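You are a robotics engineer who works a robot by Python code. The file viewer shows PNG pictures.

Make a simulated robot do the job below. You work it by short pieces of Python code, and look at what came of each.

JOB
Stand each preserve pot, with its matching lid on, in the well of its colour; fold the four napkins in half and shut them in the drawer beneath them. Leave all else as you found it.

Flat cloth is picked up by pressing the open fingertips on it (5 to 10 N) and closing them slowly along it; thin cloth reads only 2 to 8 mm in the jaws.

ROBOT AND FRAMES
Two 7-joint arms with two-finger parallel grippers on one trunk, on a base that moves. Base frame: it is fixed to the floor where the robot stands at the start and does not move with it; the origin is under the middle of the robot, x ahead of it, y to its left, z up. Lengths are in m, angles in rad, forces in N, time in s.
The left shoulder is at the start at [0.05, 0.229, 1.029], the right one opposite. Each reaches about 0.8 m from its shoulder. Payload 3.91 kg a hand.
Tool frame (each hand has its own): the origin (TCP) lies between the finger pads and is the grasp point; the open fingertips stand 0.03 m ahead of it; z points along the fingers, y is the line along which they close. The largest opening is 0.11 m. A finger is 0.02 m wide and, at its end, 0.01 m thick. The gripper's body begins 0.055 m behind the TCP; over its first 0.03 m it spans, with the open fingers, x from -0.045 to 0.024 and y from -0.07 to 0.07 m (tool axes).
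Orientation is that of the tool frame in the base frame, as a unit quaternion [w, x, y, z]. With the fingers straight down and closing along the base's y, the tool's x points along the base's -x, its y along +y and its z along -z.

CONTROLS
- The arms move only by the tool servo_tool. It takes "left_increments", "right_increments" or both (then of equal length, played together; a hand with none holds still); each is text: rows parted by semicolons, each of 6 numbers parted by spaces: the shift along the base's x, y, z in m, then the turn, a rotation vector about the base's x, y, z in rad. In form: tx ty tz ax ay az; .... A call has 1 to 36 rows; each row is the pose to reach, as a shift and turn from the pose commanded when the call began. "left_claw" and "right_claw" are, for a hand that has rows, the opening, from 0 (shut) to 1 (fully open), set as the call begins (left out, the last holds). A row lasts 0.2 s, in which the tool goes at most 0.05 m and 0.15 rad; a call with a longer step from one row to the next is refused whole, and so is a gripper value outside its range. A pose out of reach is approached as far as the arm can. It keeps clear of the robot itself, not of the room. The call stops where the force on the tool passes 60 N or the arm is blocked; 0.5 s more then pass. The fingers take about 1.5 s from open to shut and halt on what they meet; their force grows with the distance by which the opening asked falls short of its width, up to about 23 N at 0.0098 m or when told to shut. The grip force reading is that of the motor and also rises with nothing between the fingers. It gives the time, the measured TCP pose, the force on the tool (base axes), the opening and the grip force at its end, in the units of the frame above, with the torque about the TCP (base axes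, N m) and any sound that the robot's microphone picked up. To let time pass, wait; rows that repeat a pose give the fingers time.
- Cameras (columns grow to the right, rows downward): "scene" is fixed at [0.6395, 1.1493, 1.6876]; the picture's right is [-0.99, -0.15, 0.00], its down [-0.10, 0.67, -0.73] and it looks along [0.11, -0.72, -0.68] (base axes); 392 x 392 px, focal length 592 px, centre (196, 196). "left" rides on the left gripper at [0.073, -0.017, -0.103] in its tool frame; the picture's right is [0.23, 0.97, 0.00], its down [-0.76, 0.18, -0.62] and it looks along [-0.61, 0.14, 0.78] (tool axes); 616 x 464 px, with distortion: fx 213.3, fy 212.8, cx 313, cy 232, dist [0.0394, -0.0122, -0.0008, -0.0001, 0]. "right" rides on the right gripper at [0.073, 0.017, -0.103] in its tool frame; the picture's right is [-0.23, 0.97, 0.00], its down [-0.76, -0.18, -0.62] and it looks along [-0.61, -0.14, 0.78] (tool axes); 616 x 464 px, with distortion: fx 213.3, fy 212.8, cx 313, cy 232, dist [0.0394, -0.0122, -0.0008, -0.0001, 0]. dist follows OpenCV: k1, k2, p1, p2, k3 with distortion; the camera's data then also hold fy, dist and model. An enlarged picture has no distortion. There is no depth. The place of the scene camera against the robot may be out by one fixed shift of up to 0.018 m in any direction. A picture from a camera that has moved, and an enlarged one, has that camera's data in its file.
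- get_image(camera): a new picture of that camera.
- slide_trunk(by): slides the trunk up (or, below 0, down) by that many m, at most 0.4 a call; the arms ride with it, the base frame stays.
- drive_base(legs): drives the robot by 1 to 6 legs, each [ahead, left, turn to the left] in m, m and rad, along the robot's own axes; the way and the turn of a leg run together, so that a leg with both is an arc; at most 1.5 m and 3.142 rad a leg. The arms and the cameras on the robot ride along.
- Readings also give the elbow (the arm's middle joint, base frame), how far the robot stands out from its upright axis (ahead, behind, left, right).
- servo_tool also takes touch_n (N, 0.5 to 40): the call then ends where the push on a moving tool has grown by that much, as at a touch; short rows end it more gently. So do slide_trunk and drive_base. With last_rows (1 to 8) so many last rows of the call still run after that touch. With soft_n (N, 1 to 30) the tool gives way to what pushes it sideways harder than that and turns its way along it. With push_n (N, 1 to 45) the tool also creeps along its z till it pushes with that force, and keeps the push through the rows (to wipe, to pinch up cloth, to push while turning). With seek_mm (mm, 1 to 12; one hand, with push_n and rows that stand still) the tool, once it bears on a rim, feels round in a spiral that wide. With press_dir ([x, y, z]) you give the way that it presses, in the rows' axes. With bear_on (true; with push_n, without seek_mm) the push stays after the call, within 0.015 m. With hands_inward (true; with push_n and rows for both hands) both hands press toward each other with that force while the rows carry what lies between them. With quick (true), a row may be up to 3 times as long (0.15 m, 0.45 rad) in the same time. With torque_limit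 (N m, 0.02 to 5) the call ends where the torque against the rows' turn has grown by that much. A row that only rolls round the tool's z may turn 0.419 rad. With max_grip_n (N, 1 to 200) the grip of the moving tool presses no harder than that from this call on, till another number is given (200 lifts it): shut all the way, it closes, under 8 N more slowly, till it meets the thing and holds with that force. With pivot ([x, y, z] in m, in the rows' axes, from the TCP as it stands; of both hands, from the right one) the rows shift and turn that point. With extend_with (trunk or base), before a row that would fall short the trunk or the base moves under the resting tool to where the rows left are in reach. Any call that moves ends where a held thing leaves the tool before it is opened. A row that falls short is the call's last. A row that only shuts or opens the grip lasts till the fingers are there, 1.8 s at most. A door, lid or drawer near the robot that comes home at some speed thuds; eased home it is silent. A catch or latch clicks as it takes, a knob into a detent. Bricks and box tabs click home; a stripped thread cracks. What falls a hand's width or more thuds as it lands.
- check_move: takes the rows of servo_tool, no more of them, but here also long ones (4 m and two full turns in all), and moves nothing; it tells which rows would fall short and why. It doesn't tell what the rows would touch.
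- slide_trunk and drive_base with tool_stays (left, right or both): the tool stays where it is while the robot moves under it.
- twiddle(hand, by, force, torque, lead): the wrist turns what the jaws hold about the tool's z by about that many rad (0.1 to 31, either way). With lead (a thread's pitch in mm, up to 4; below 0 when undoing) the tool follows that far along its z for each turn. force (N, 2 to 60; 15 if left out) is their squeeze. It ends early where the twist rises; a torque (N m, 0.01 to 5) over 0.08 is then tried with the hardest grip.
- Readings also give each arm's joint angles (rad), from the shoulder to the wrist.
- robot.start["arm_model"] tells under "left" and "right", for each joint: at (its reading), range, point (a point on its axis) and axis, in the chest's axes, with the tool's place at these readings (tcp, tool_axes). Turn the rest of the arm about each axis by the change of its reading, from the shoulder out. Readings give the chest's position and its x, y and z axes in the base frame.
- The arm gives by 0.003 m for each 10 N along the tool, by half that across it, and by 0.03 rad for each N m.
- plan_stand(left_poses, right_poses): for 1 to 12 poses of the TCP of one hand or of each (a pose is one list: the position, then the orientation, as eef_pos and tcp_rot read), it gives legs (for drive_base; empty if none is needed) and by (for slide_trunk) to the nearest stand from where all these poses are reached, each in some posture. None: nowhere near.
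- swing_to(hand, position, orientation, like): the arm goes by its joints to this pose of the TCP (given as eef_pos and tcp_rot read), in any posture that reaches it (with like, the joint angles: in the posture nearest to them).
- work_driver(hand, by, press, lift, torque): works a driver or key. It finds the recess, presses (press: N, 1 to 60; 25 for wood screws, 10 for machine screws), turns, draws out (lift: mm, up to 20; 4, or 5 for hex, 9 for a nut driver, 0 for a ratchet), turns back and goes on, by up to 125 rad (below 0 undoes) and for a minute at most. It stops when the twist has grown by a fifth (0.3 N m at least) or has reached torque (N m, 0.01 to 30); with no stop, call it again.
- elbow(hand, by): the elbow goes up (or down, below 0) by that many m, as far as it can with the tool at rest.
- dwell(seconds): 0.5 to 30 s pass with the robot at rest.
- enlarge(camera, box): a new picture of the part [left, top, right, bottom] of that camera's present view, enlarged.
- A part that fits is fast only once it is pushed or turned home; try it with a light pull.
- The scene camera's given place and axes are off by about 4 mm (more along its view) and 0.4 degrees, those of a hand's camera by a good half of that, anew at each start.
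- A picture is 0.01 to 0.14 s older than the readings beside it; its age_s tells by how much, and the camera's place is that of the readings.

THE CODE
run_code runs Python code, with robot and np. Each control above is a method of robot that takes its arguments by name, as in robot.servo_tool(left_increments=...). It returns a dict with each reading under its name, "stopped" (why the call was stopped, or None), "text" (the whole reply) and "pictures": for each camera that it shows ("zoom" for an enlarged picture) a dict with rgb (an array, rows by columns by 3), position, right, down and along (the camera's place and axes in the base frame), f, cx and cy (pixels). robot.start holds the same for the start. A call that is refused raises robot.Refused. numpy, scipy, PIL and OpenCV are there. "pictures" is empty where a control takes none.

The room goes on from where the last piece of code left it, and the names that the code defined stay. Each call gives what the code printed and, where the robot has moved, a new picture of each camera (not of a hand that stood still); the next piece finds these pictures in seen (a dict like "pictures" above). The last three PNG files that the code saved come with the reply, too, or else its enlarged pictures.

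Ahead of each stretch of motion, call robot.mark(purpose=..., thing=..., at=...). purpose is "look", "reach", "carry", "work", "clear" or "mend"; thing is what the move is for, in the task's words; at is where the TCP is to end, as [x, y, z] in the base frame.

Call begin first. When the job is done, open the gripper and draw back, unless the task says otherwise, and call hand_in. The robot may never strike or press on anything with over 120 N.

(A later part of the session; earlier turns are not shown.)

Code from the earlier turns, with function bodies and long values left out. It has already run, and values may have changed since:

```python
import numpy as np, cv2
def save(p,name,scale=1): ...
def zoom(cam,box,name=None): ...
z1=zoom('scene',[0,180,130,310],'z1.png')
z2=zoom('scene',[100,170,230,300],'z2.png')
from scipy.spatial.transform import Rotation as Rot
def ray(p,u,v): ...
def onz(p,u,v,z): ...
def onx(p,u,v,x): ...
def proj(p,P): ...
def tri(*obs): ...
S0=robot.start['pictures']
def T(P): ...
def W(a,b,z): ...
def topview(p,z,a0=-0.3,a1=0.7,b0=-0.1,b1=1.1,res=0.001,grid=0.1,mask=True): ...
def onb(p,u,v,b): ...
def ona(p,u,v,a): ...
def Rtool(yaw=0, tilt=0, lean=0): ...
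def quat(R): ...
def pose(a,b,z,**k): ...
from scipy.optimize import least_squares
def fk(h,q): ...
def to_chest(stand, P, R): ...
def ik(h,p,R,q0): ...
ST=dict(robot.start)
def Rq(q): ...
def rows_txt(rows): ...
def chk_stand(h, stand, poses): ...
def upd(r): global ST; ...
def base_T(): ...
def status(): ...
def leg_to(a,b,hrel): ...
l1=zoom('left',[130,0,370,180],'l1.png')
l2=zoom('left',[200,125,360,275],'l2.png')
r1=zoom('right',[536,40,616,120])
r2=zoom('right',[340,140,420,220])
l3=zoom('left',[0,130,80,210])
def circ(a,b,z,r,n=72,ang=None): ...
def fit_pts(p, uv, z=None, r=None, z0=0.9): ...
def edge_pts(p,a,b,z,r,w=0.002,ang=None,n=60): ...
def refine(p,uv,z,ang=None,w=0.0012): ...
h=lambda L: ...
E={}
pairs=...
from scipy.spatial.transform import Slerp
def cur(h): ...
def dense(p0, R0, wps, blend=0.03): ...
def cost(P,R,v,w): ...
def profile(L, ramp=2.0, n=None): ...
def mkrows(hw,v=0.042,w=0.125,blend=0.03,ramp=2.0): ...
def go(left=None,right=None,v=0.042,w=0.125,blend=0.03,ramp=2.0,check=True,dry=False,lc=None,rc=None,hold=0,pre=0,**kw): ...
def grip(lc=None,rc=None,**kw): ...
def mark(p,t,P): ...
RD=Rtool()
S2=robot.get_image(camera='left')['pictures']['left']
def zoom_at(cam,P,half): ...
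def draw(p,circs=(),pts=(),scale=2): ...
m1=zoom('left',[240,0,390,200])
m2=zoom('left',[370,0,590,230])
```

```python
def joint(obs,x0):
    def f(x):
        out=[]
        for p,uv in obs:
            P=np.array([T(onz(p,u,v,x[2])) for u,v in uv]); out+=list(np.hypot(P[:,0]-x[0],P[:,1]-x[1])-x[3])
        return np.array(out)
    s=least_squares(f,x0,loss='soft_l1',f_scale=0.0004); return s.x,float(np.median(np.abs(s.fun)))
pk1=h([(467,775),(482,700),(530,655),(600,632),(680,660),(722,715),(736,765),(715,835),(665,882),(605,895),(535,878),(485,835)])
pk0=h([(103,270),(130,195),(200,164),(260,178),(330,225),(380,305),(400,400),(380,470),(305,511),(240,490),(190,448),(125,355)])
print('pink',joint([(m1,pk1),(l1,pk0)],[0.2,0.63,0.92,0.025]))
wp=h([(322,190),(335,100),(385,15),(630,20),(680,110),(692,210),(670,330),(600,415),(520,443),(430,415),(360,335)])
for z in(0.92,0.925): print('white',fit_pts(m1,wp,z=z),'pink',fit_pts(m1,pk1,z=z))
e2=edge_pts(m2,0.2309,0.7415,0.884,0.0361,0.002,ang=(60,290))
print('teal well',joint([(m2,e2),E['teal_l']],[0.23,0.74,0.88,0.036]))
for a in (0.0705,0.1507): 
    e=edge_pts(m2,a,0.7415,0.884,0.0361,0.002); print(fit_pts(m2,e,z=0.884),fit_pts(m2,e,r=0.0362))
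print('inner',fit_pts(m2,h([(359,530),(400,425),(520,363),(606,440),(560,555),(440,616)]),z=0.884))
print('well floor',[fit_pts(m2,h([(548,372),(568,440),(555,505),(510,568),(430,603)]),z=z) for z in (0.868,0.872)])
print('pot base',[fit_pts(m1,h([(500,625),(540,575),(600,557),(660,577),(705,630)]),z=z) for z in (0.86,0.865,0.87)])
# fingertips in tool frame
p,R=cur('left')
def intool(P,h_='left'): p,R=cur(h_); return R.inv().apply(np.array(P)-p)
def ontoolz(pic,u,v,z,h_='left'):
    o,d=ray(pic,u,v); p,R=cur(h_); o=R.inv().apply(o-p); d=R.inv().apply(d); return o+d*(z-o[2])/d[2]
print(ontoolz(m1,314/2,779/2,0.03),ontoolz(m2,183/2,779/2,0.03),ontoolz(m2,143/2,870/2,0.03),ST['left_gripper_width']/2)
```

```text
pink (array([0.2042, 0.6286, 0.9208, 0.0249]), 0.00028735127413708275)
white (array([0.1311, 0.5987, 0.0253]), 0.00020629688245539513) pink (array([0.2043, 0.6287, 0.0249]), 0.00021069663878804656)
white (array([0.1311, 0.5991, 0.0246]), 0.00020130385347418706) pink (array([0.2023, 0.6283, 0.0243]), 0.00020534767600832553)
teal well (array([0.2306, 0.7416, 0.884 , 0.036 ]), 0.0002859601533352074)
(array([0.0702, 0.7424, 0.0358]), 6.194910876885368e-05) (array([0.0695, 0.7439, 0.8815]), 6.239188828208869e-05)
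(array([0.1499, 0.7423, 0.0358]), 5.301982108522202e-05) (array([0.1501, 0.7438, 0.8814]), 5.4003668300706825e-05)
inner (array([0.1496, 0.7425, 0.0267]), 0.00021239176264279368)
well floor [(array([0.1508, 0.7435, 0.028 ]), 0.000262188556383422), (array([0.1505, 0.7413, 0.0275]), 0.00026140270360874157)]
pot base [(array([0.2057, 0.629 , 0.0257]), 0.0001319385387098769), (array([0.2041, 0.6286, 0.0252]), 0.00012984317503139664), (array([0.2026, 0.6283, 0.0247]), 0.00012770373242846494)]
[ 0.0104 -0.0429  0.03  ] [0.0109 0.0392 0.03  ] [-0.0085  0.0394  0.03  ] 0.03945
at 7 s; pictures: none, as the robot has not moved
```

```python
ZT=0.866
WELL={'pink':(0.070,0.7425),'orange':(0.150,0.7425),'teal':(0.2305,0.742),'white':(0.311,0.7415)}
mark('reach','pink preserve pot',W(0.205,0.630,0.921))
go(left=[(W(0.205,0.630,0.921),RD)],v=0.03)
grip(lc=0.0); status()
mark('carry','pink preserve pot',W(0.071,0.7435,0.928))
print(go(left=[(W(0.205,0.630,0.995),RD),(W(0.071,0.7435,0.995),RD),(W(0.071,0.7435,0.95),RD)],dry=True)['left'].shape)
```

```text
>> ["left joints allow a turn about the tool's z of: [4.363, -1.571]"]
>> ["left joints allow a turn about the tool's z of: [4.363, -1.571]"]
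t 9.6 stopped None base (array([-0.2675,  0.5711]), np.float64(-0.3075522264525171)) chest z 1.149 out [0.55, 0.3, 0.52, 0.45]
  left tcp [0.2049 0.6308 0.9211] elbow [0.1256 0.9155 1.1729] w 0.0486 g 22.9 F [0.2, 0.1, 0.0] q [1.707, 0.845, -1.864, 1.915, 1.595, -1.354, 1.361]
  right tcp [0.1619 0.2633 1.0703] elbow [-0.0904  0.1078  1.214 ] w 0.1102 g 0.1 F [0.3, 0.0, 0.2] q [1.819, 0.599, -1.581, 1.51, -1.365, 1.716, -2.218]
9 left hand would fall short: row 8, 9 (row 8: joint 4 at its end (1 is at the shoulder); short by 0.01 m and 0.0 rad; the last pose is in reach with the trunk moved by -0.05 m; with extend_with the robot looks for a place from which the rows are in reach)
(9, 6)
at 10 s; pictures: scene, left
```

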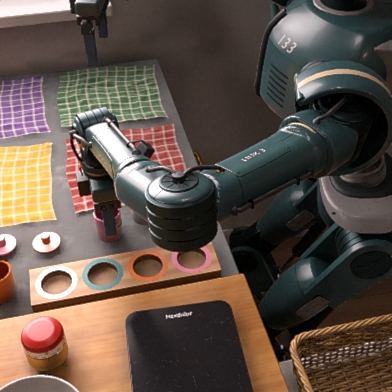

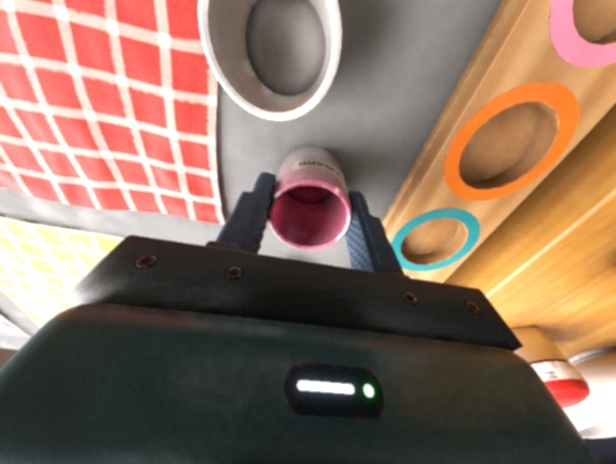

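```python
mark('carry','pink preserve pot',W(0.071,0.7435,0.928))
go(left=[(W(0.205,0.630,0.985),RD),(W(0.096,0.7435,0.985),RD),(W(0.096,0.7435,0.957),RD)]); status()
(ba,bb),bh=base_T()
r=upd(robot.drive_base(legs=[leg_to(ba-0.025,bb,bh)])); status()
n1=zoom('left',[240,90,390,260])
p=T(ST['left_eef_pos'])
save(draw(n1,[(p[0]-0.001,p[1]-0.0015,p[2],0.025),(p[0]-0.001,p[1]-0.0015,p[2]-0.055,0.025),WELL['pink']+(0.883,0.036)]),'n1.png')
```

```text
>> ["left joints allow a turn about the tool's z of: [4.363, -1.571]"]
t 11.6 stopped None base (array([-0.2675,  0.5711]), np.float64(-0.3075522264525171)) chest z 1.1488 out [0.55, 0.3, 0.59, 0.45]
  left tcp [0.096  0.7437 0.957 ] elbow [0.0197 1.0336 1.1652] w 0.0486 g 23.0 F [-0.2, -0.4, -0.8] q [1.826, 1.361, -1.85, 2.44, 1.581, -1.513, 1.375]
  right tcp [0.1621 0.2633 1.0703] elbow [-0.0904  0.1078  1.214 ] w 0.1102 g 0.0 F [0.3, -0.3, 0.4] q [1.819, 0.599, -1.581, 1.51, -1.365, 1.717, -2.218]
t 12.9 stopped None base (array([-0.2926,  0.5731]), np.float64(-0.3095522264525171)) chest z 1.1489 out [0.55, 0.3, 0.59, 0.45]
  left tcp [0.0706 0.744  0.9574] elbow [-0.0055  1.0331  1.1649] w 0.0486 g 22.8 F [0.0, 0.0, -0.8] q [1.826, 1.358, -1.848, 2.436, 1.587, -1.517, 1.375]
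  right tcp [0.1365 0.2639 1.07  ] elbow [-0.1158  0.1087  1.2141] w 0.1102 g 0.1 F [-0.3, -0.3, 0.1] q [1.819, 0.599, -1.581, 1.51, -1.365, 1.717, -2.218]
at 13 s; pictures: scene, right, left, n1.png
```

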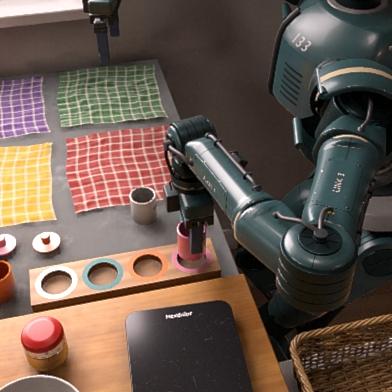

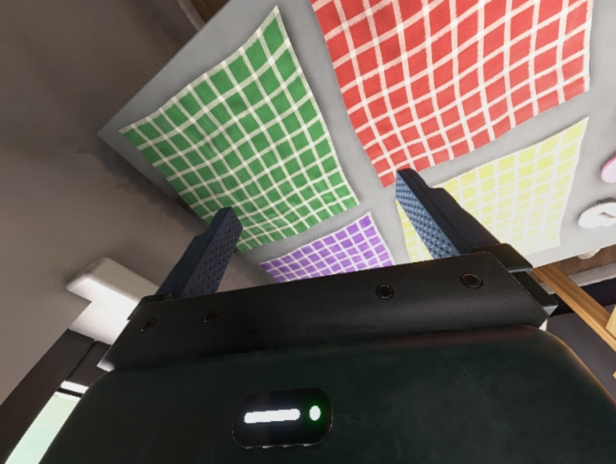

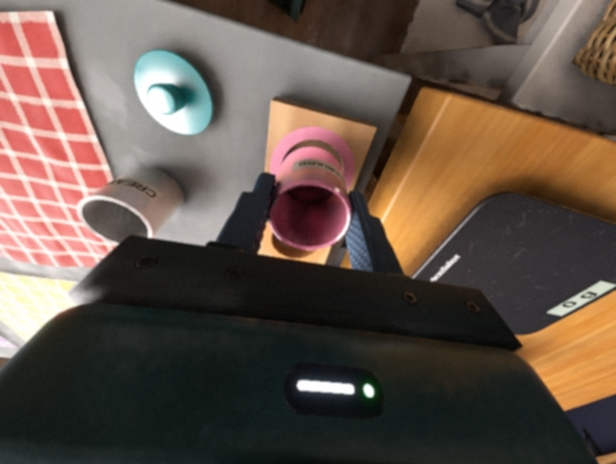

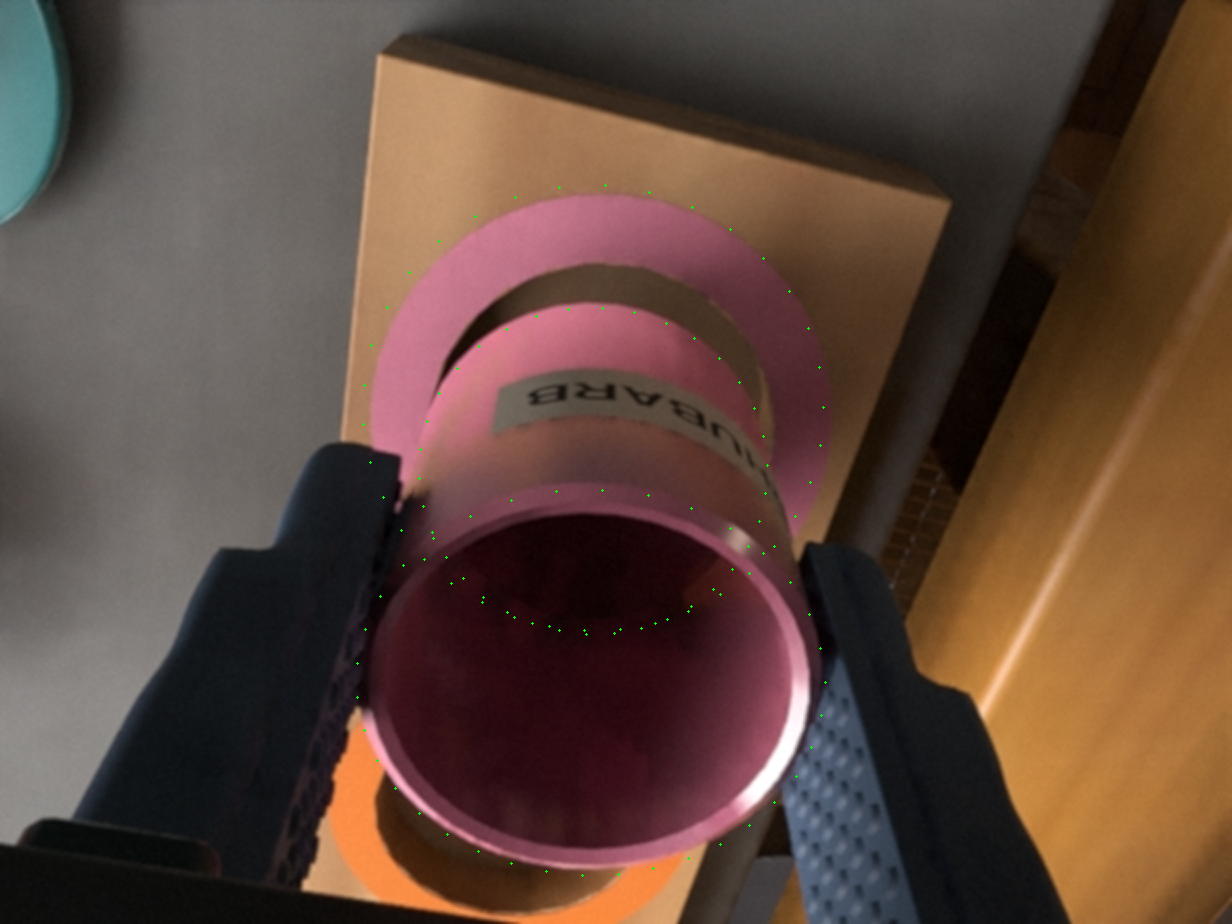

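```python
ring=h([(372,410),(400,300),(480,220),(610,194),(730,225),(810,310),(831,410),(812,500)])
rim=h([(362,690),(385,600),(470,515),(580,483),(700,512),(790,590),(820,670),(780,785),(690,846),(590,866),(480,845),(395,780)])
base=h([(440,390),(500,330),(590,302),(680,325),(745,385)])
print('ring',fit_pts(n1,ring,z=0.883),fit_pts(n1,ring,r=0.036))
x,_=fit_pts(n1,rim,r=0.025,z0=0.95); print('rim',x,_)
print('base',fit_pts(n1,base,z=x[2]-0.055))
print(T(ST['left_eef_pos']), (Rq(ST['left_tcp_rot'])*RD.inv()).as_rotvec())
```

```text
ring (array([0.0701, 0.744 , 0.036 ]), 0.00011588538768082107) (array([0.0701, 0.744 , 0.8832]), 0.00011681306323385598)
rim [0.0707 0.7427 0.9549] 0.00018131973883257942
base (array([0.0702, 0.7429, 0.0254]), 5.986093048735916e-05)
[0.0706 0.744  0.9574] [ 0.0012  0.0043 -0.003 ]
at 13 s; pictures: none, as the robot has not moved
```

```python
go(left=[(W(0.0702,0.7452,0.945),RD),(W(0.0702,0.7452,0.918),RD)],v=0.008,blend=0.003,ramp=1,touch_n=4); status()
```

```text
>> ["left joints allow a turn about the tool's z of: [4.363, -1.571]", "stopped in row 5 (left hand): the force on the tool changed by as much as was asked; the commanded pose now lies on the row's line, as far along as the tool got"]
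t 14.9 stopped stopped in row 5 (left hand): the force on the tool changed by as much as was asked; the commanded pose now lies on the row's line, as far along as the tool got base (array([-0.2928,  0.5731]), np.float64(-0.3095522264525171)) chest z 1.1488 out [0.55, 0.3, 0.59, 0.45]
  left tcp [0.0704 0.745  0.9288] elbow [-0.0046  1.0328  1.157 ] w 0.0486 g 22.9 F [0.4, 0.3, 0.8] q [1.745, 1.356, -1.888, 2.431, 1.485, -1.452, 1.379]
  right tcp [0.1357 0.2638 1.0702] elbow [-0.1162  0.1079  1.214 ] w 0.1102 g 0.0 F [-0.3, -0.3, 0.2] q [1.819, 0.599, -1.581, 1.51, -1.365, 1.717, -2.218]
at 15 s; pictures: scene, left
```

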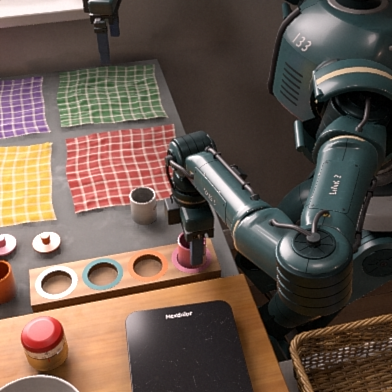

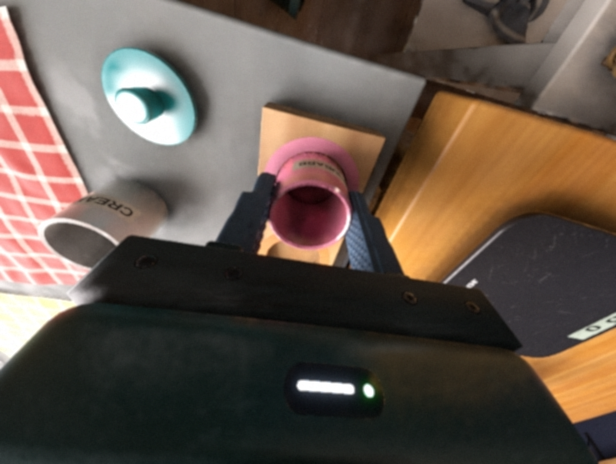

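```python
import re
def _extra(r):
    ex=[l for l in r['text'].split('\n') if not l.startswith(('t:','left_','right_','trunk','robot x','stands','chest','left joints allow','right joints allow'))]
    if ex: print('>>',ex)
def go(left=None,right=None,v=0.042,w=0.125,blend=0.03,ramp=2.0,check=True,dry=False,lc=None,rc=None,hold=0,pre=0,**kw):
    hw={k:x for k,x in(('left',left),('right',right)) if x is not None}
    rows=mkrows(hw,v,w,blend,ramp)
    args={k+'_increments':rows_txt([np.zeros(6)]*pre+list(r)+[r[-1]]*hold) for k,r in rows.items()}
    if check or dry:
        c=robot.check_move(**args)['text']
        if dry: print(len(next(iter(rows.values()))),c); return rows
        if 'short' in c: raise RuntimeError(c)
    if lc is not None: args['left_claw']=lc
    if rc is not None: args['right_claw']=rc
    r=upd(robot.servo_tool(**args,**kw)); _extra(r); return r
def grip(lc=None,rc=None,**kw):
    a={}
    if lc is not None: a.update(left_increments='0 0 0 0 0 0',left_claw=lc)
    if rc is not None: a.update(right_increments='0 0 0 0 0 0',right_claw=rc)
    r=upd(robot.servo_tool(**a,**kw)); _extra(r); return r
def TL(): return T(ST['left_eef_pos'])
def TR(): return T(ST['right_eef_pos'])
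def s1(h='left'): print(ST['t'],h,T(ST[h+'_eef_pos']),'w',ST[h+'_gripper_width'],'g',ST[h+'_grip_force'],'F',ST[h+'_contact_force'],'M',ST[h+'_ft_torque'],'elb',T(ST[h+'_elbow']))
POT={'pink':(0.0701,0.744)}
p=TL()
mark('clear','pink preserve pot',W(p[0],p[1],0.985))
grip(lc=0.70)
mark('reach','white preserve pot',W(0.131,0.600,0.922))
go(left=[(W(p[0],p[1],0.995),RD),(W(0.131,0.600,0.995),RD),(W(0.131,0.600,0.922),RD)],blend=0.025); s1()
n=zoom('left',[240,90,390,260]); save(draw(n,[(0.1311,0.5987,0.920,0.025)]),'n0.png')
```

```text
18.0 left [0.1305 0.5999 0.922 ] w 0.0775 g 0.1 F [-0.2, -0.2, 0.1] M [0.03, -0.02, 0.0] elb [0.1093 0.8942 1.173 ]
at 18 s; pictures: scene, left, n0.png
```

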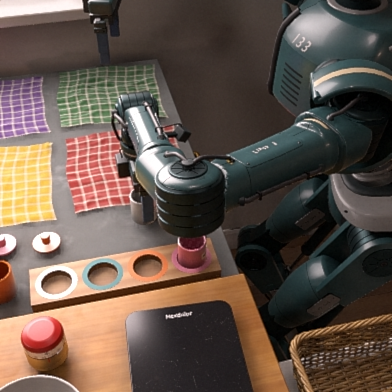

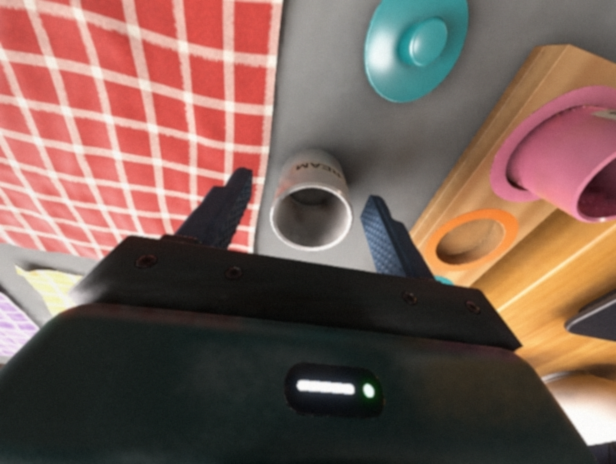

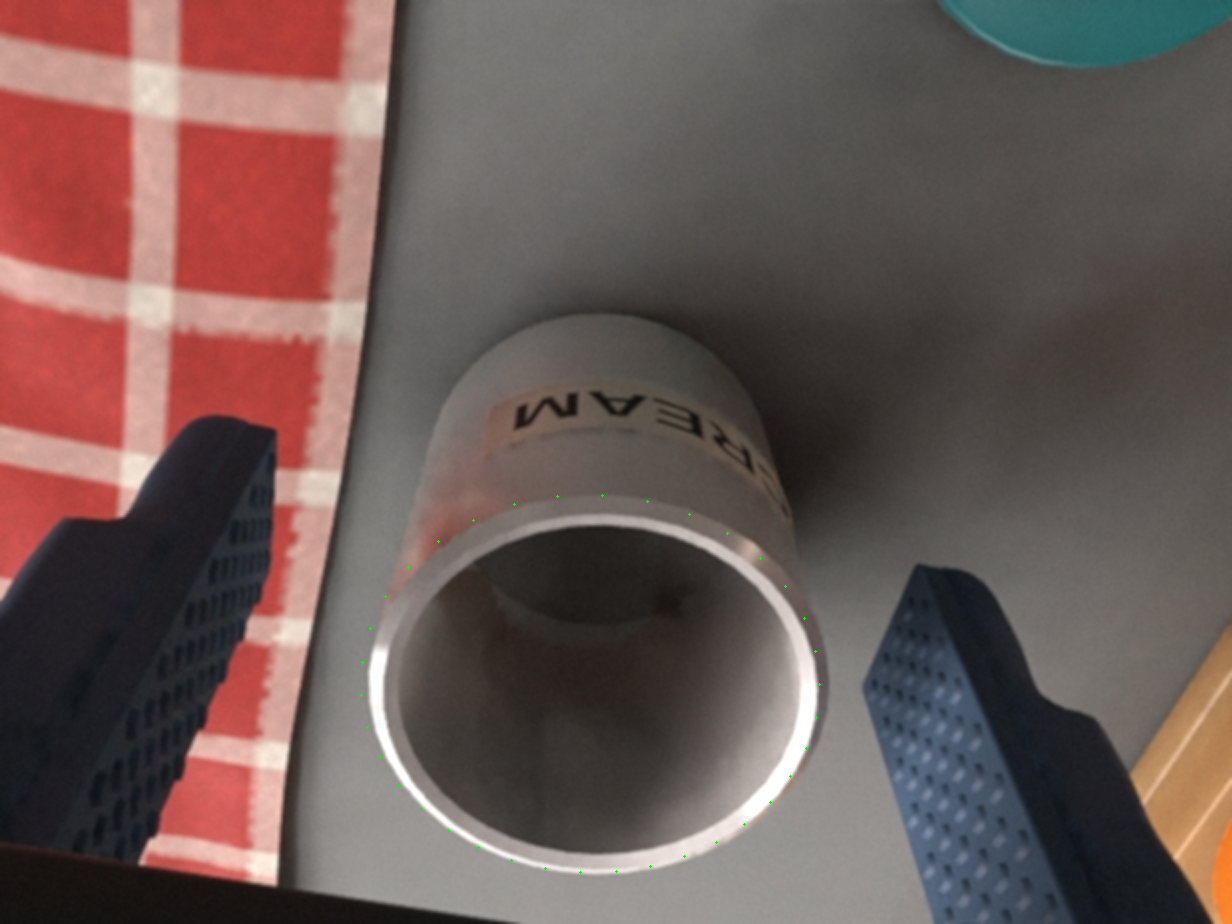

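```python
tl1=zoom('left',[340,0,500,120])
grip(lc=0.0); s1()
a,b=WELL['white']
mark('carry','white preserve pot',W(a,b+0.002,0.929))
go(left=[(W(0.131,0.600,0.98),RD),(W(a-0.0005,b+0.002,0.98),RD),(W(a-0.0005,b+0.002,0.952),RD)],blend=0.025); s1()
def ringfit(n,a,b,ang=(110,250)):
    x=np.array([a,b])
    for w_ in(0.003,0.0015):
        e=edge_pts(n,x[0],x[1],0.883,0.036,w_,ang=ang)
        P=np.array([T(onz(n,u,v,0.883)) for u,v in e])
        s=least_squares(lambda x:np.hypot(P[:,0]-x[0],P[:,1]-x[1])-0.036,x,loss='cauchy',f_scale=0.0003); x=s.x
    return x,np.median(abs(s.fun)),len(e)
def basefit(n,a,b,z,ang=(115,245),r=0.0253):
    x=np.array([a,b])
    for w_ in(0.002,0.001):
        e=edge_pts(n,x[0],x[1],z,r,w_,ang=ang)
        P=np.array([T(onz(n,u,v,z)) for u,v in e])
        s=least_squares(lambda x:np.hypot(P[:,0]-x[0],P[:,1]-x[1])-r,x,loss='cauchy',f_scale=0.0003); x=s.x
    return x,np.median(abs(s.fun)),len(e)
n=zoom('left',[240,90,390,260]); p=TL()
rg=ringfit(n,a,b,(100,260)); bs=basefit(n,p[0],p[1]-0.001,p[2]-0.0575); print(rg,bs)
save(draw(n,[tuple(rg[0])+(0.883,0.036),tuple(bs[0])+(p[2]-0.0575,0.025),tuple(bs[0])+(p[2]-0.0025,0.025)]),'n1.png')
```

```text
19.1 left [0.1303 0.5997 0.9219] w 0.049 g 23.5 F [0.2, -0.1, 0.1] M [0.03, 0.01, 0.01] elb [0.1093 0.8942 1.173 ]
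21.5 left [0.3106 0.7443 0.9522] w 0.049 g 23.3 F [-0.2, -0.1, -1.1] M [0.01, -0.01, 0.0] elb [0.0848 0.942  1.1731]
(array([0.3119, 0.7414]), np.float64(7.716476755498941e-05), 60) (array([0.312 , 0.7426]), np.float64(4.521814410730039e-05), 60)
at 21 s; pictures: scene, left, n1.png
```

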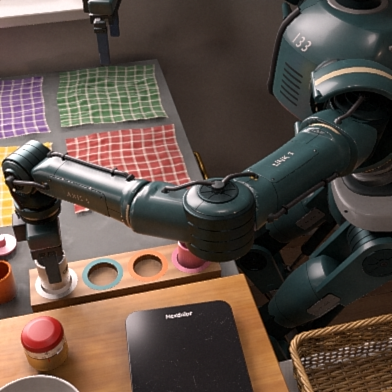

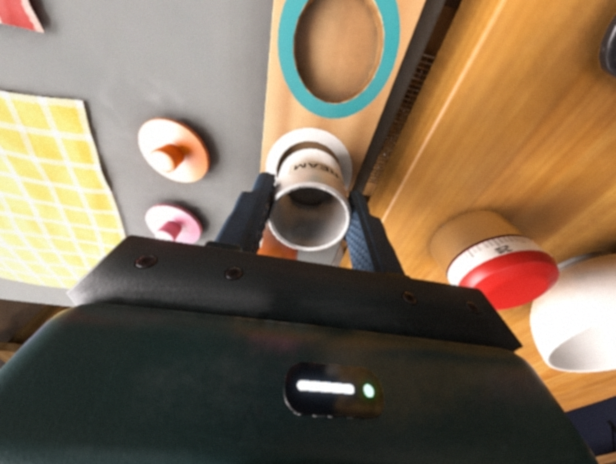

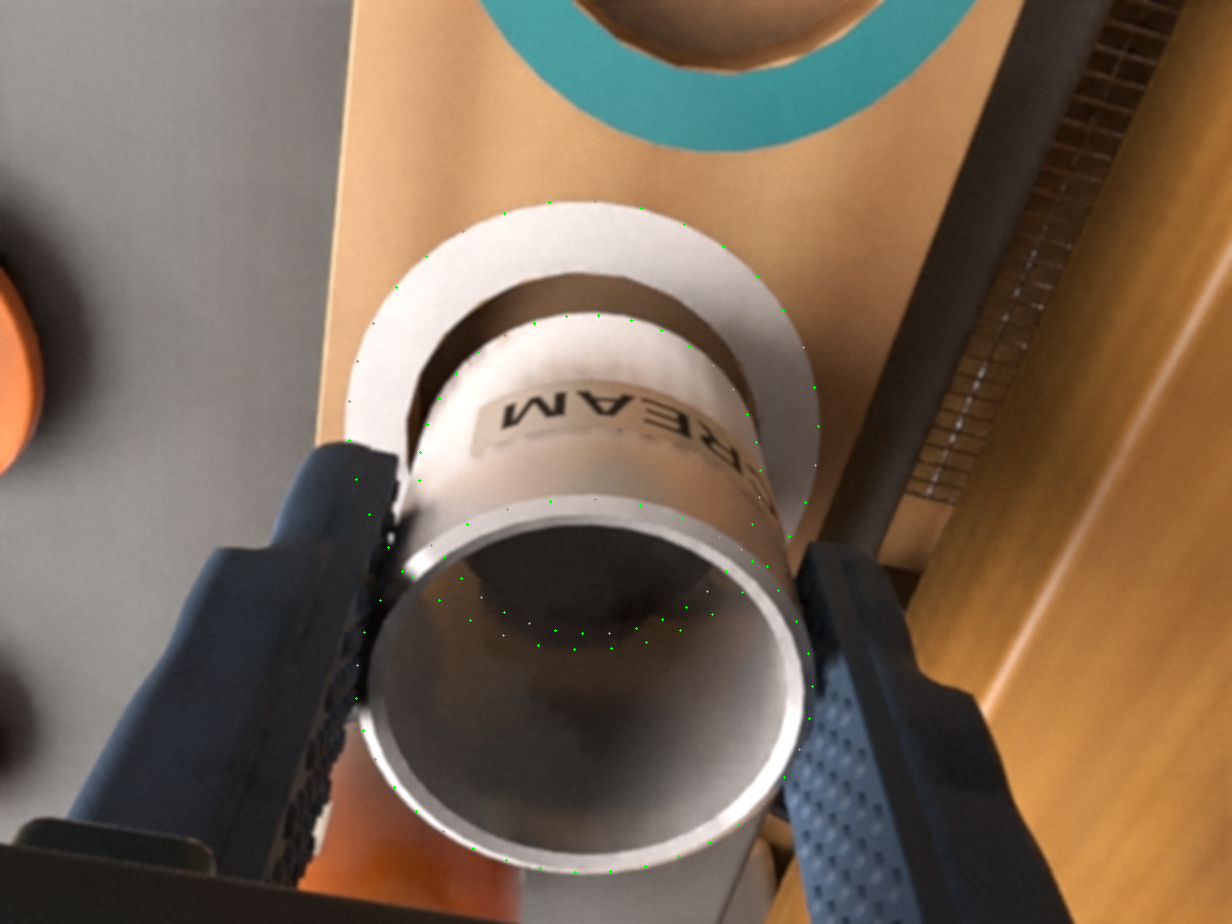

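```python
def set_pot(name,d,R=None,zs=0.918):
    R=R or RD
    p=TL(); a,b=p[0]+d[0],p[1]+d[1]
    go(left=[(W(a,b,p[2]-0.008),R),(W(a,b,zs),R)],v=0.008,blend=0.003,ramp=1,touch_n=4); s1()
set_pot('white',rg[0]-bs[0]); POT['white']=tuple(rg[0])
p=TL()
if p[2]<0.932:
    mark('clear','white preserve pot',W(p[0],p[1],0.99))
    grip(lc=0.70)
    mark('reach','orange preserve pot',W(0.406,0.725,0.922))
    go(left=[(W(p[0],p[1],0.995),RD),(W(0.406,0.725,0.995),RD)],blend=0.025); s1()
    o1=zoom('left',[200,110,380,270]); save(draw(o1,[(0.4055,0.7243,0.920,0.025)]),'n0.png')
    o2=zoom('left',[130,0,400,200]); save(o2,'n1.png',2)
```

```text
>> ["stopped in row 5 (left hand): the force on the tool changed by as much as was asked; the commanded pose now lies on the row's line, as far along as the tool got"]
23.3 left [0.3108 0.7423 0.9304] w 0.049 g 23.3 F [-0.1, 0.2, 0.7] M [0.01, 0.0, 0.0] elb [0.0872 0.9375 1.164 ]
25.6 left [0.4056 0.725  0.9959] w 0.0772 g 0.0 F [-0.1, -0.1, -0.3] M [0.01, -0.01, 0.0] elb [0.1274 0.8381 1.1771]
at 26 s; pictures: scene, left, n0.png, n1.png
```

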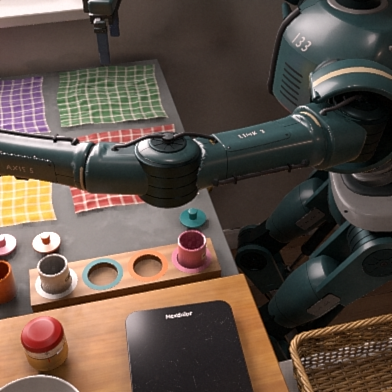

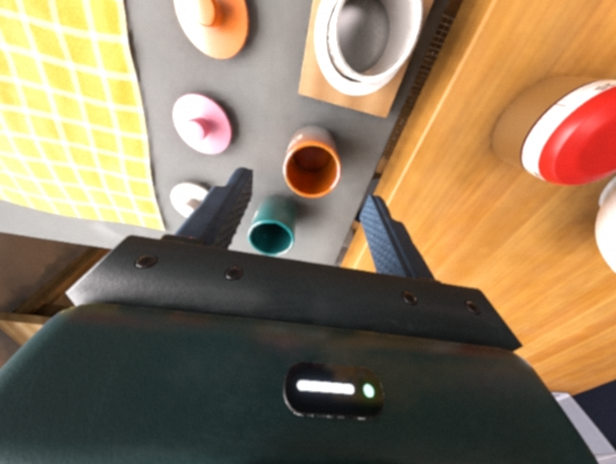

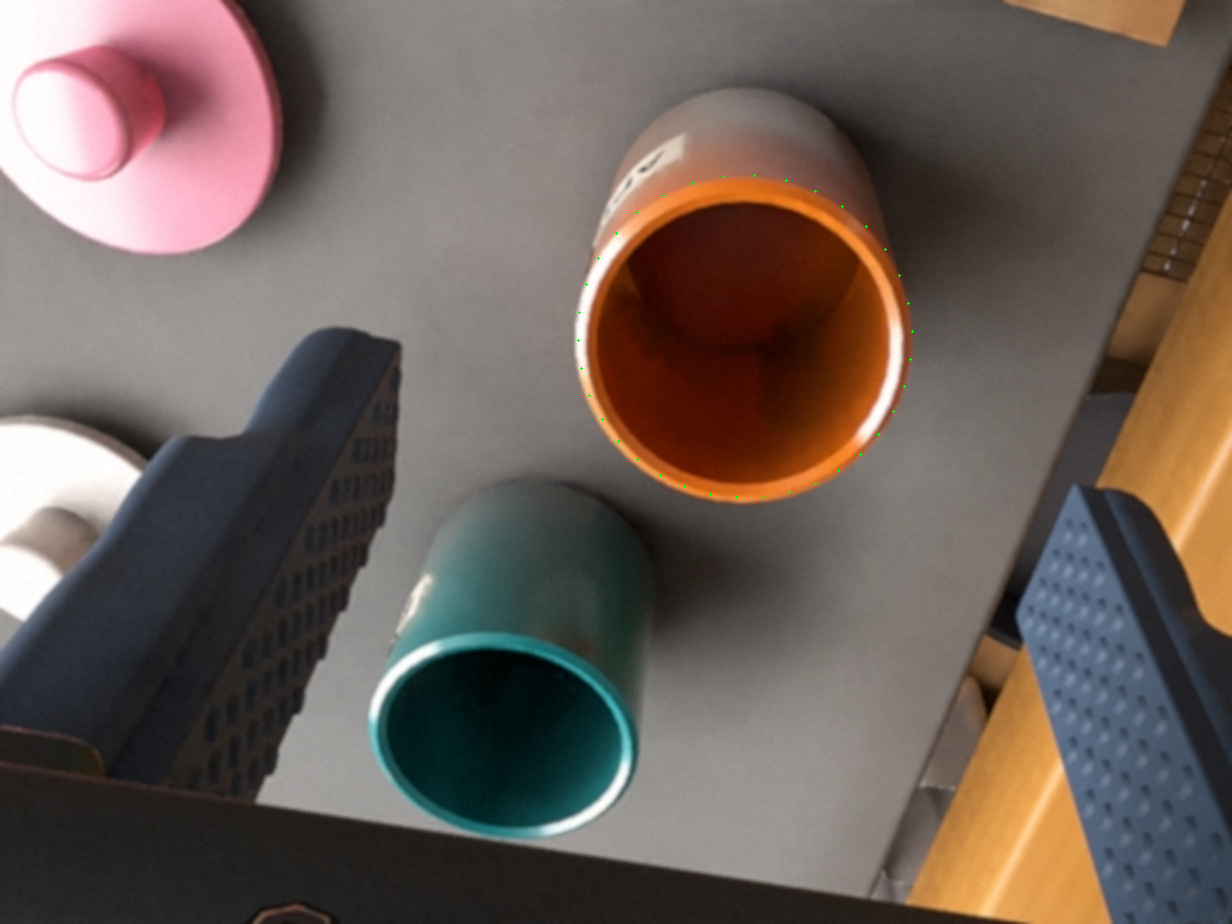

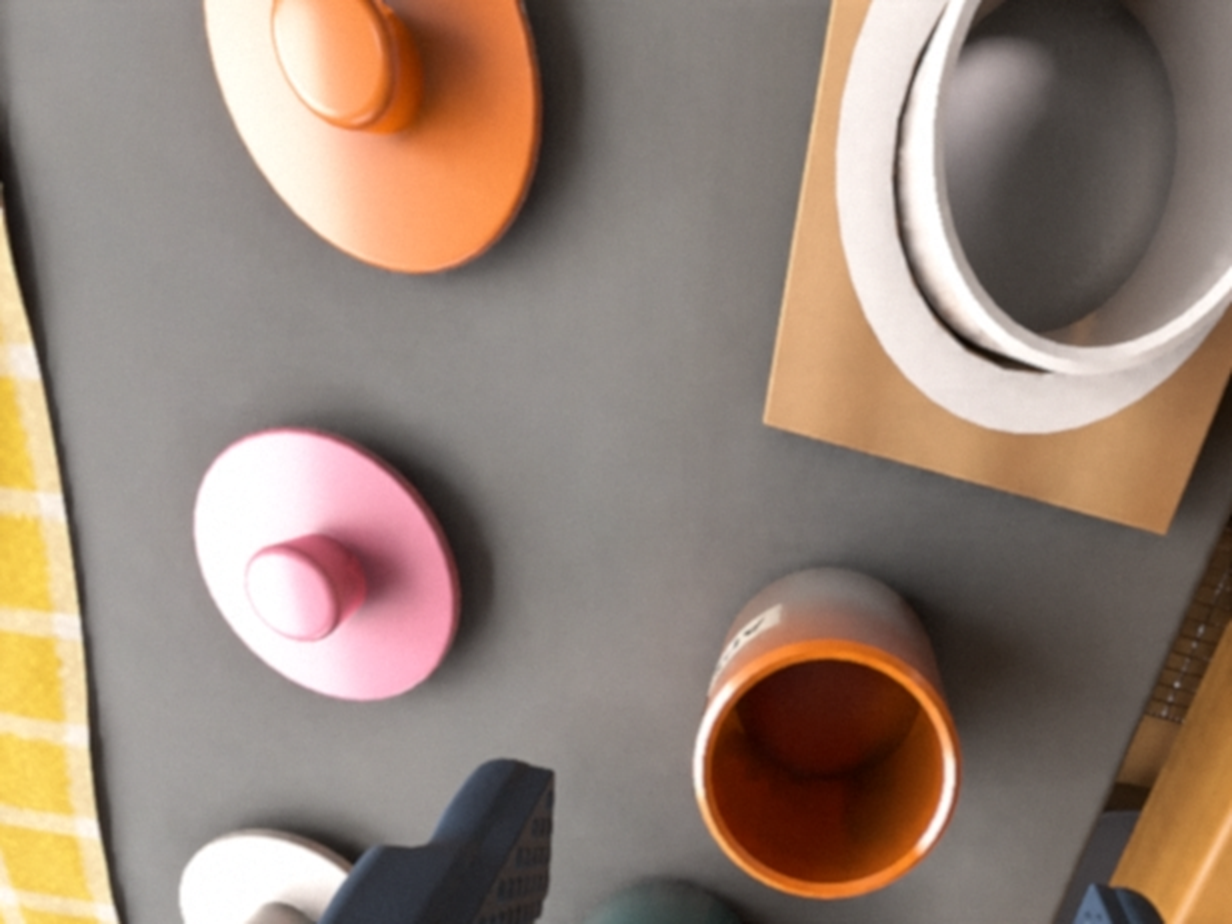

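```python
orr=h([(575,340),(605,245),(680,190),(745,178),(840,210),(895,280),(910,340),(875,440),(800,492),(740,502),(650,475),(595,410)])
print('orange',fit_pts(o1,orr,r=0.025,z0=0.92),fit_pts(o1,orr,z=0.92))
tr=h([(369,720),(395,665),(480,632),(570,655),(625,705),(638,750),(600,812),(520,838),(440,820),(385,770)])
print('teal',fit_pts(o1,tr,r=0.025,z0=0.92),fit_pts(o1,tr,z=0.92))
pl=h([(194,520),(215,460),(280,433),(370,462),(435,535),(456,605),(430,672),(365,700),(280,672),(215,595)])
pl0=h([(293,555),(320,503),(375,487),(450,515),(485,575),(460,625),(405,644),(330,618)])
print('pinklid',joint([(o2,pl),(l2,pl0)],[0.4,0.62,0.875,0.026]))
pk=h([(245,580),(280,544),(325,572),(337,605),(305,640),(260,617)]); pk0_=h([(341,600),(370,581),(405,607),(378,632)])
print('pink knob top',joint([(o2,pk),(l2,pk0_)],[0.4,0.62,0.89,0.008]))
ol=h([(205,10),(228,110),(290,205),(360,258),(415,272),(480,250),(525,185),(535,100),(520,5)])
for z in (0.875,0.878):
    print('orange lid',fit_pts(o2,ol,z=z),'white lid',fit_pts(o2,h([(182,920),(180,890),(205,848),(260,833),(310,843),(350,868)]),z=z))
print('pink knob base',fit_pts(o2,h([(315,535),(350,550),(366,585),(355,612)]),z=0.877))
save(tl1,'n0.png',2)
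mark('reach','orange preserve pot',W(0.4065,0.7252,0.922))
go(left=[(W(0.4065,0.7252,0.922),RD)],v=0.035)
grip(lc=0.0); s1()
a,b=WELL['orange']
mark('carry','orange preserve pot',W(a,b+0.002,0.93))
go(left=[(W(0.4065,0.7252,1.015),RD),(W(a,b+0.002,1.015),RD),(W(a,b+0.002,0.952),RD)],blend=0.02); s1()
n=zoom('left',[240,90,390,260]); p=TL()
rg=ringfit(n,a,b,(95,135)); rg2=ringfit(n,a,b,(225,265)); bs=basefit(n,p[0],p[1]-0.001,p[2]-0.0575); print(rg,rg2,bs)
save(draw(n,[(a,b,0.883,0.036),tuple(bs[0])+(p[2]-0.0575,0.025),tuple(bs[0])+(p[2]-0.0025,0.025)]),'n1.png')
```

```text
orange (array([0.4059, 0.7241, 0.9208]), 8.395089478703197e-05) (array([0.4062, 0.7242, 0.0251]), 8.539773945414122e-05)
teal (array([0.4904, 0.6977, 0.9208]), 0.00019345453645857984) (array([0.4911, 0.6976, 0.0251]), 0.00019454805118005424)
pinklid (array([0.4072, 0.6144, 0.8699, 0.0263]), 0.0003425981798119357)
pink knob top (array([0.4057, 0.6155, 0.8898, 0.0087]), 0.00024062041178359635)
orange lid (array([0.3246, 0.6297, 0.0258]), 9.950568412998156e-05) white lid (array([0.4978, 0.6008, 0.0281]), 0.00021520871376086437)
orange lid (array([0.3247, 0.6308, 0.0255]), 9.82547047079542e-05) white lid (array([0.4956, 0.6023, 0.0277]), 0.00021250542541744605)
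pink knob base (array([0.4049, 0.6172, 0.0078]), 8.276684789348e-05)
28.2 left [0.407  0.726  0.9211] w 0.0493 g 23.0 F [-0.3, 0.1, 0.1] M [0.01, -0.05, 0.0] elb [0.1295 0.8348 1.144 ]
31.0 left [0.1502 0.7437 0.9519] w 0.0493 g 23.3 F [-0.1, 0.0, -0.5] M [0.0, -0.01, 0.0] elb [0.0212 1.0134 1.1681]
(array([0.1511, 0.7433]), np.float64(5.142049507748242e-05), 60) (array([0.1513, 0.7429]), np.float64(1.7660122167171416e-05), 60) (array([0.1496, 0.742 ]), np.float64(3.0744155097104514e-05), 57)
at 31 s; pictures: scene, left, n0.png, n1.png
```

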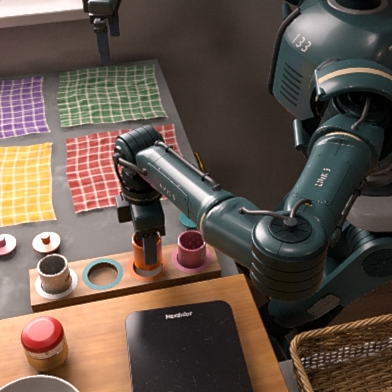

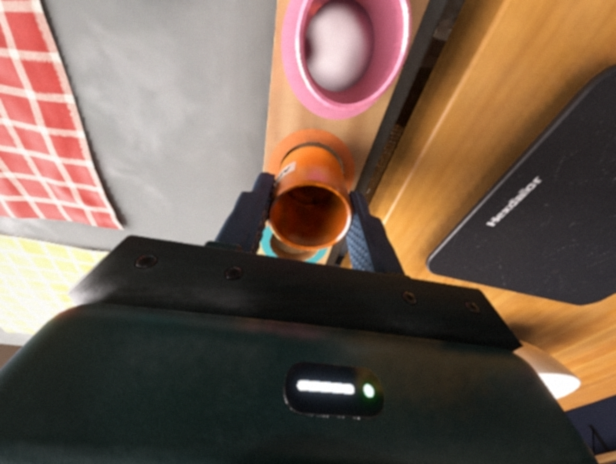

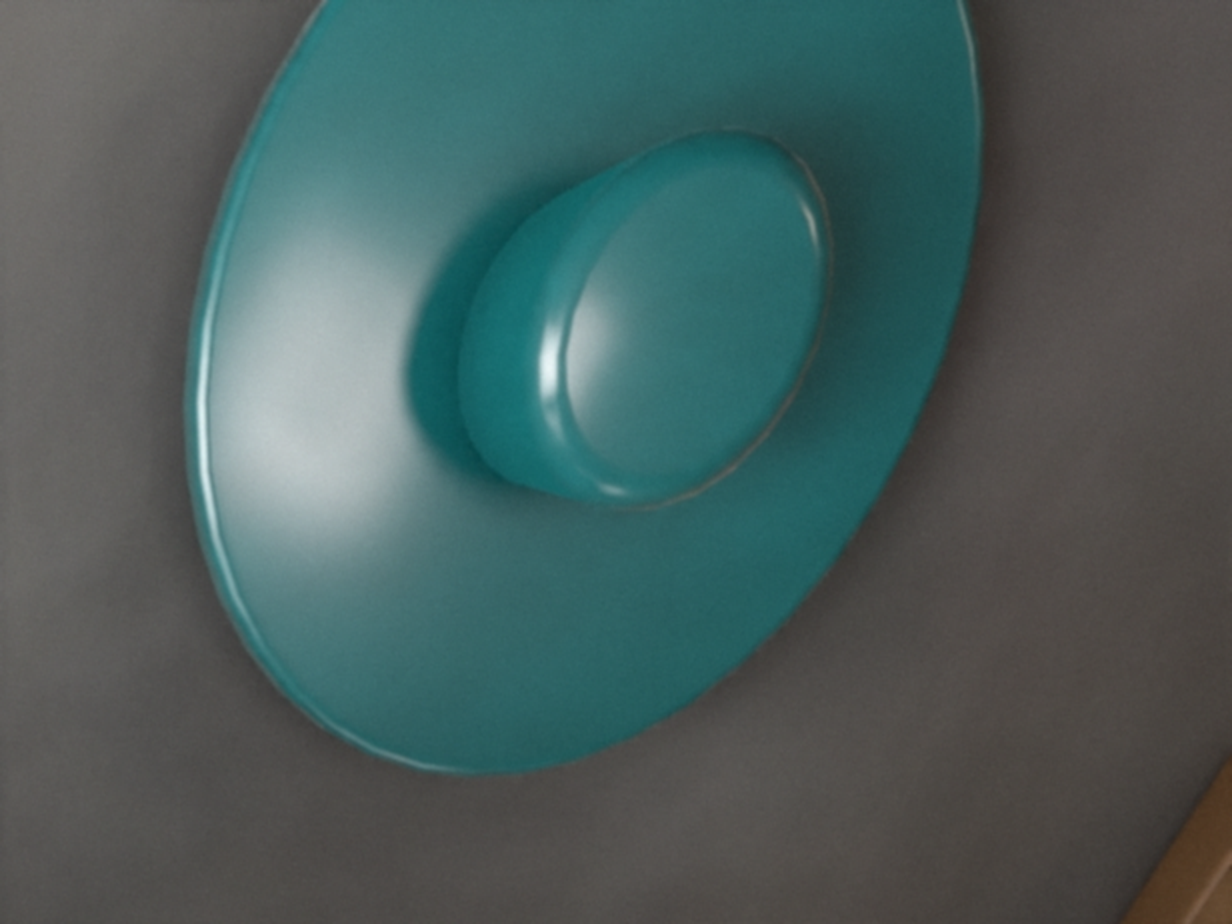

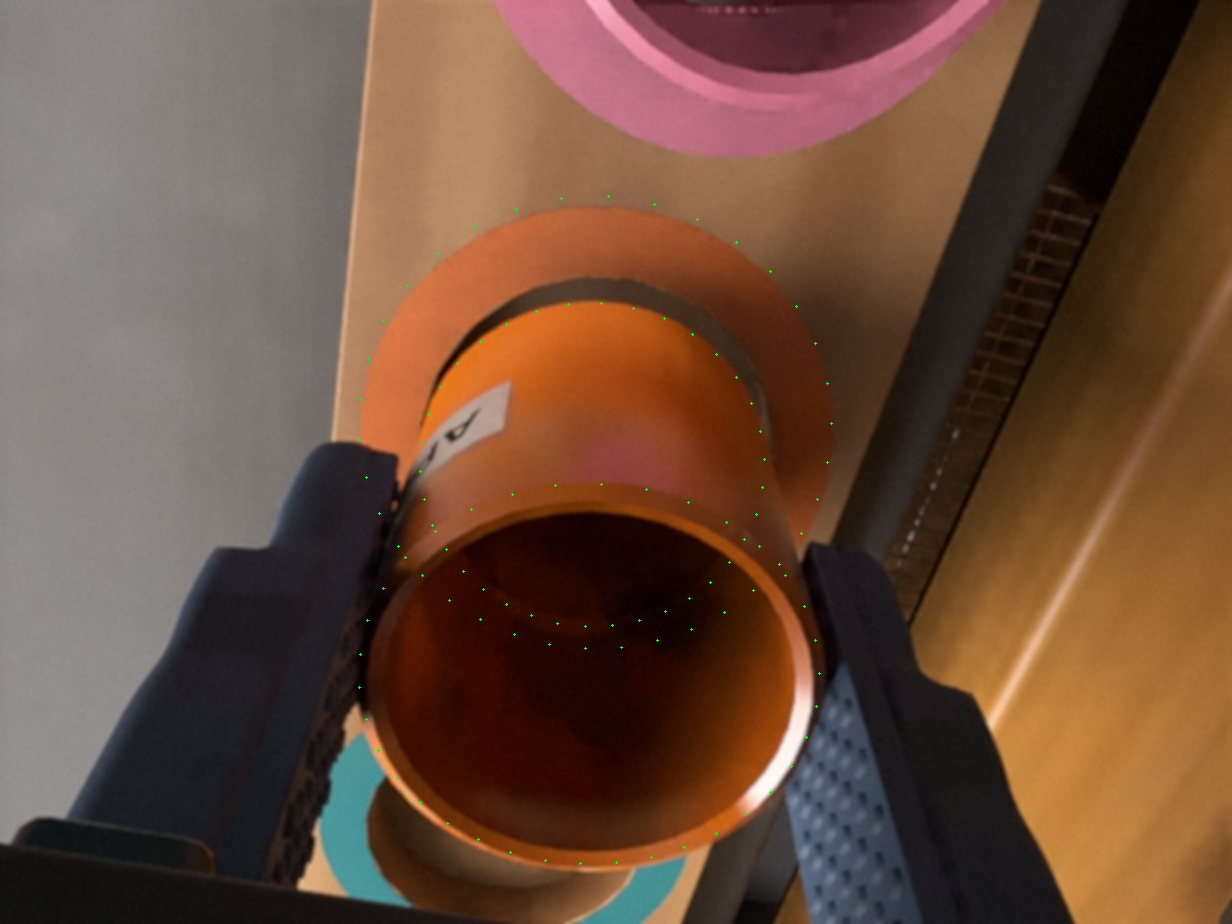

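```python
set_pot('orange',np.array([0.0017,0.001])); POT['orange']=(0.1513,0.743)
p=TL()
RT=Rtool(tilt=0.4)
if p[2]<0.932:
    mark('clear','orange preserve pot',W(p[0],p[1],0.99))
    grip(lc=0.70)
    mark('reach','teal preserve pot',W(0.4845,0.6987,0.920))
    go(left=[(W(p[0],p[1],0.995),RD),(W(0.465,0.6987,0.99),RT),(W(0.4845,0.6987,0.920),RT)],blend=0.03); s1()
    n=zoom('left',[230,100,400,270]); save(draw(n,[(0.4905,0.6977,0.9205,0.025)]),'n0.png')
    wl=zoom('left',[60,80,290,260]); save(wl,'n1.png',2)
```

```text
>> ["stopped in row 6 (left hand): the force on the tool changed by as much as was asked; the commanded pose now lies on the row's line, as far along as the tool got"]
32.9 left [0.1521 0.7448 0.9278] w 0.0493 g 23.4 F [-0.1, 0.0, 0.3] M [0.0, -0.02, 0.0] elb [0.022  1.0131 1.161 ]
36.6 left [0.4842 0.6989 0.9197] w 0.0772 g 0.0 F [0.2, -0.4, -0.1] M [0.03, 0.01, 0.04] elb [0.1326 0.8089 1.13  ]
at 37 s; pictures: scene, left, n0.png, n1.png
```

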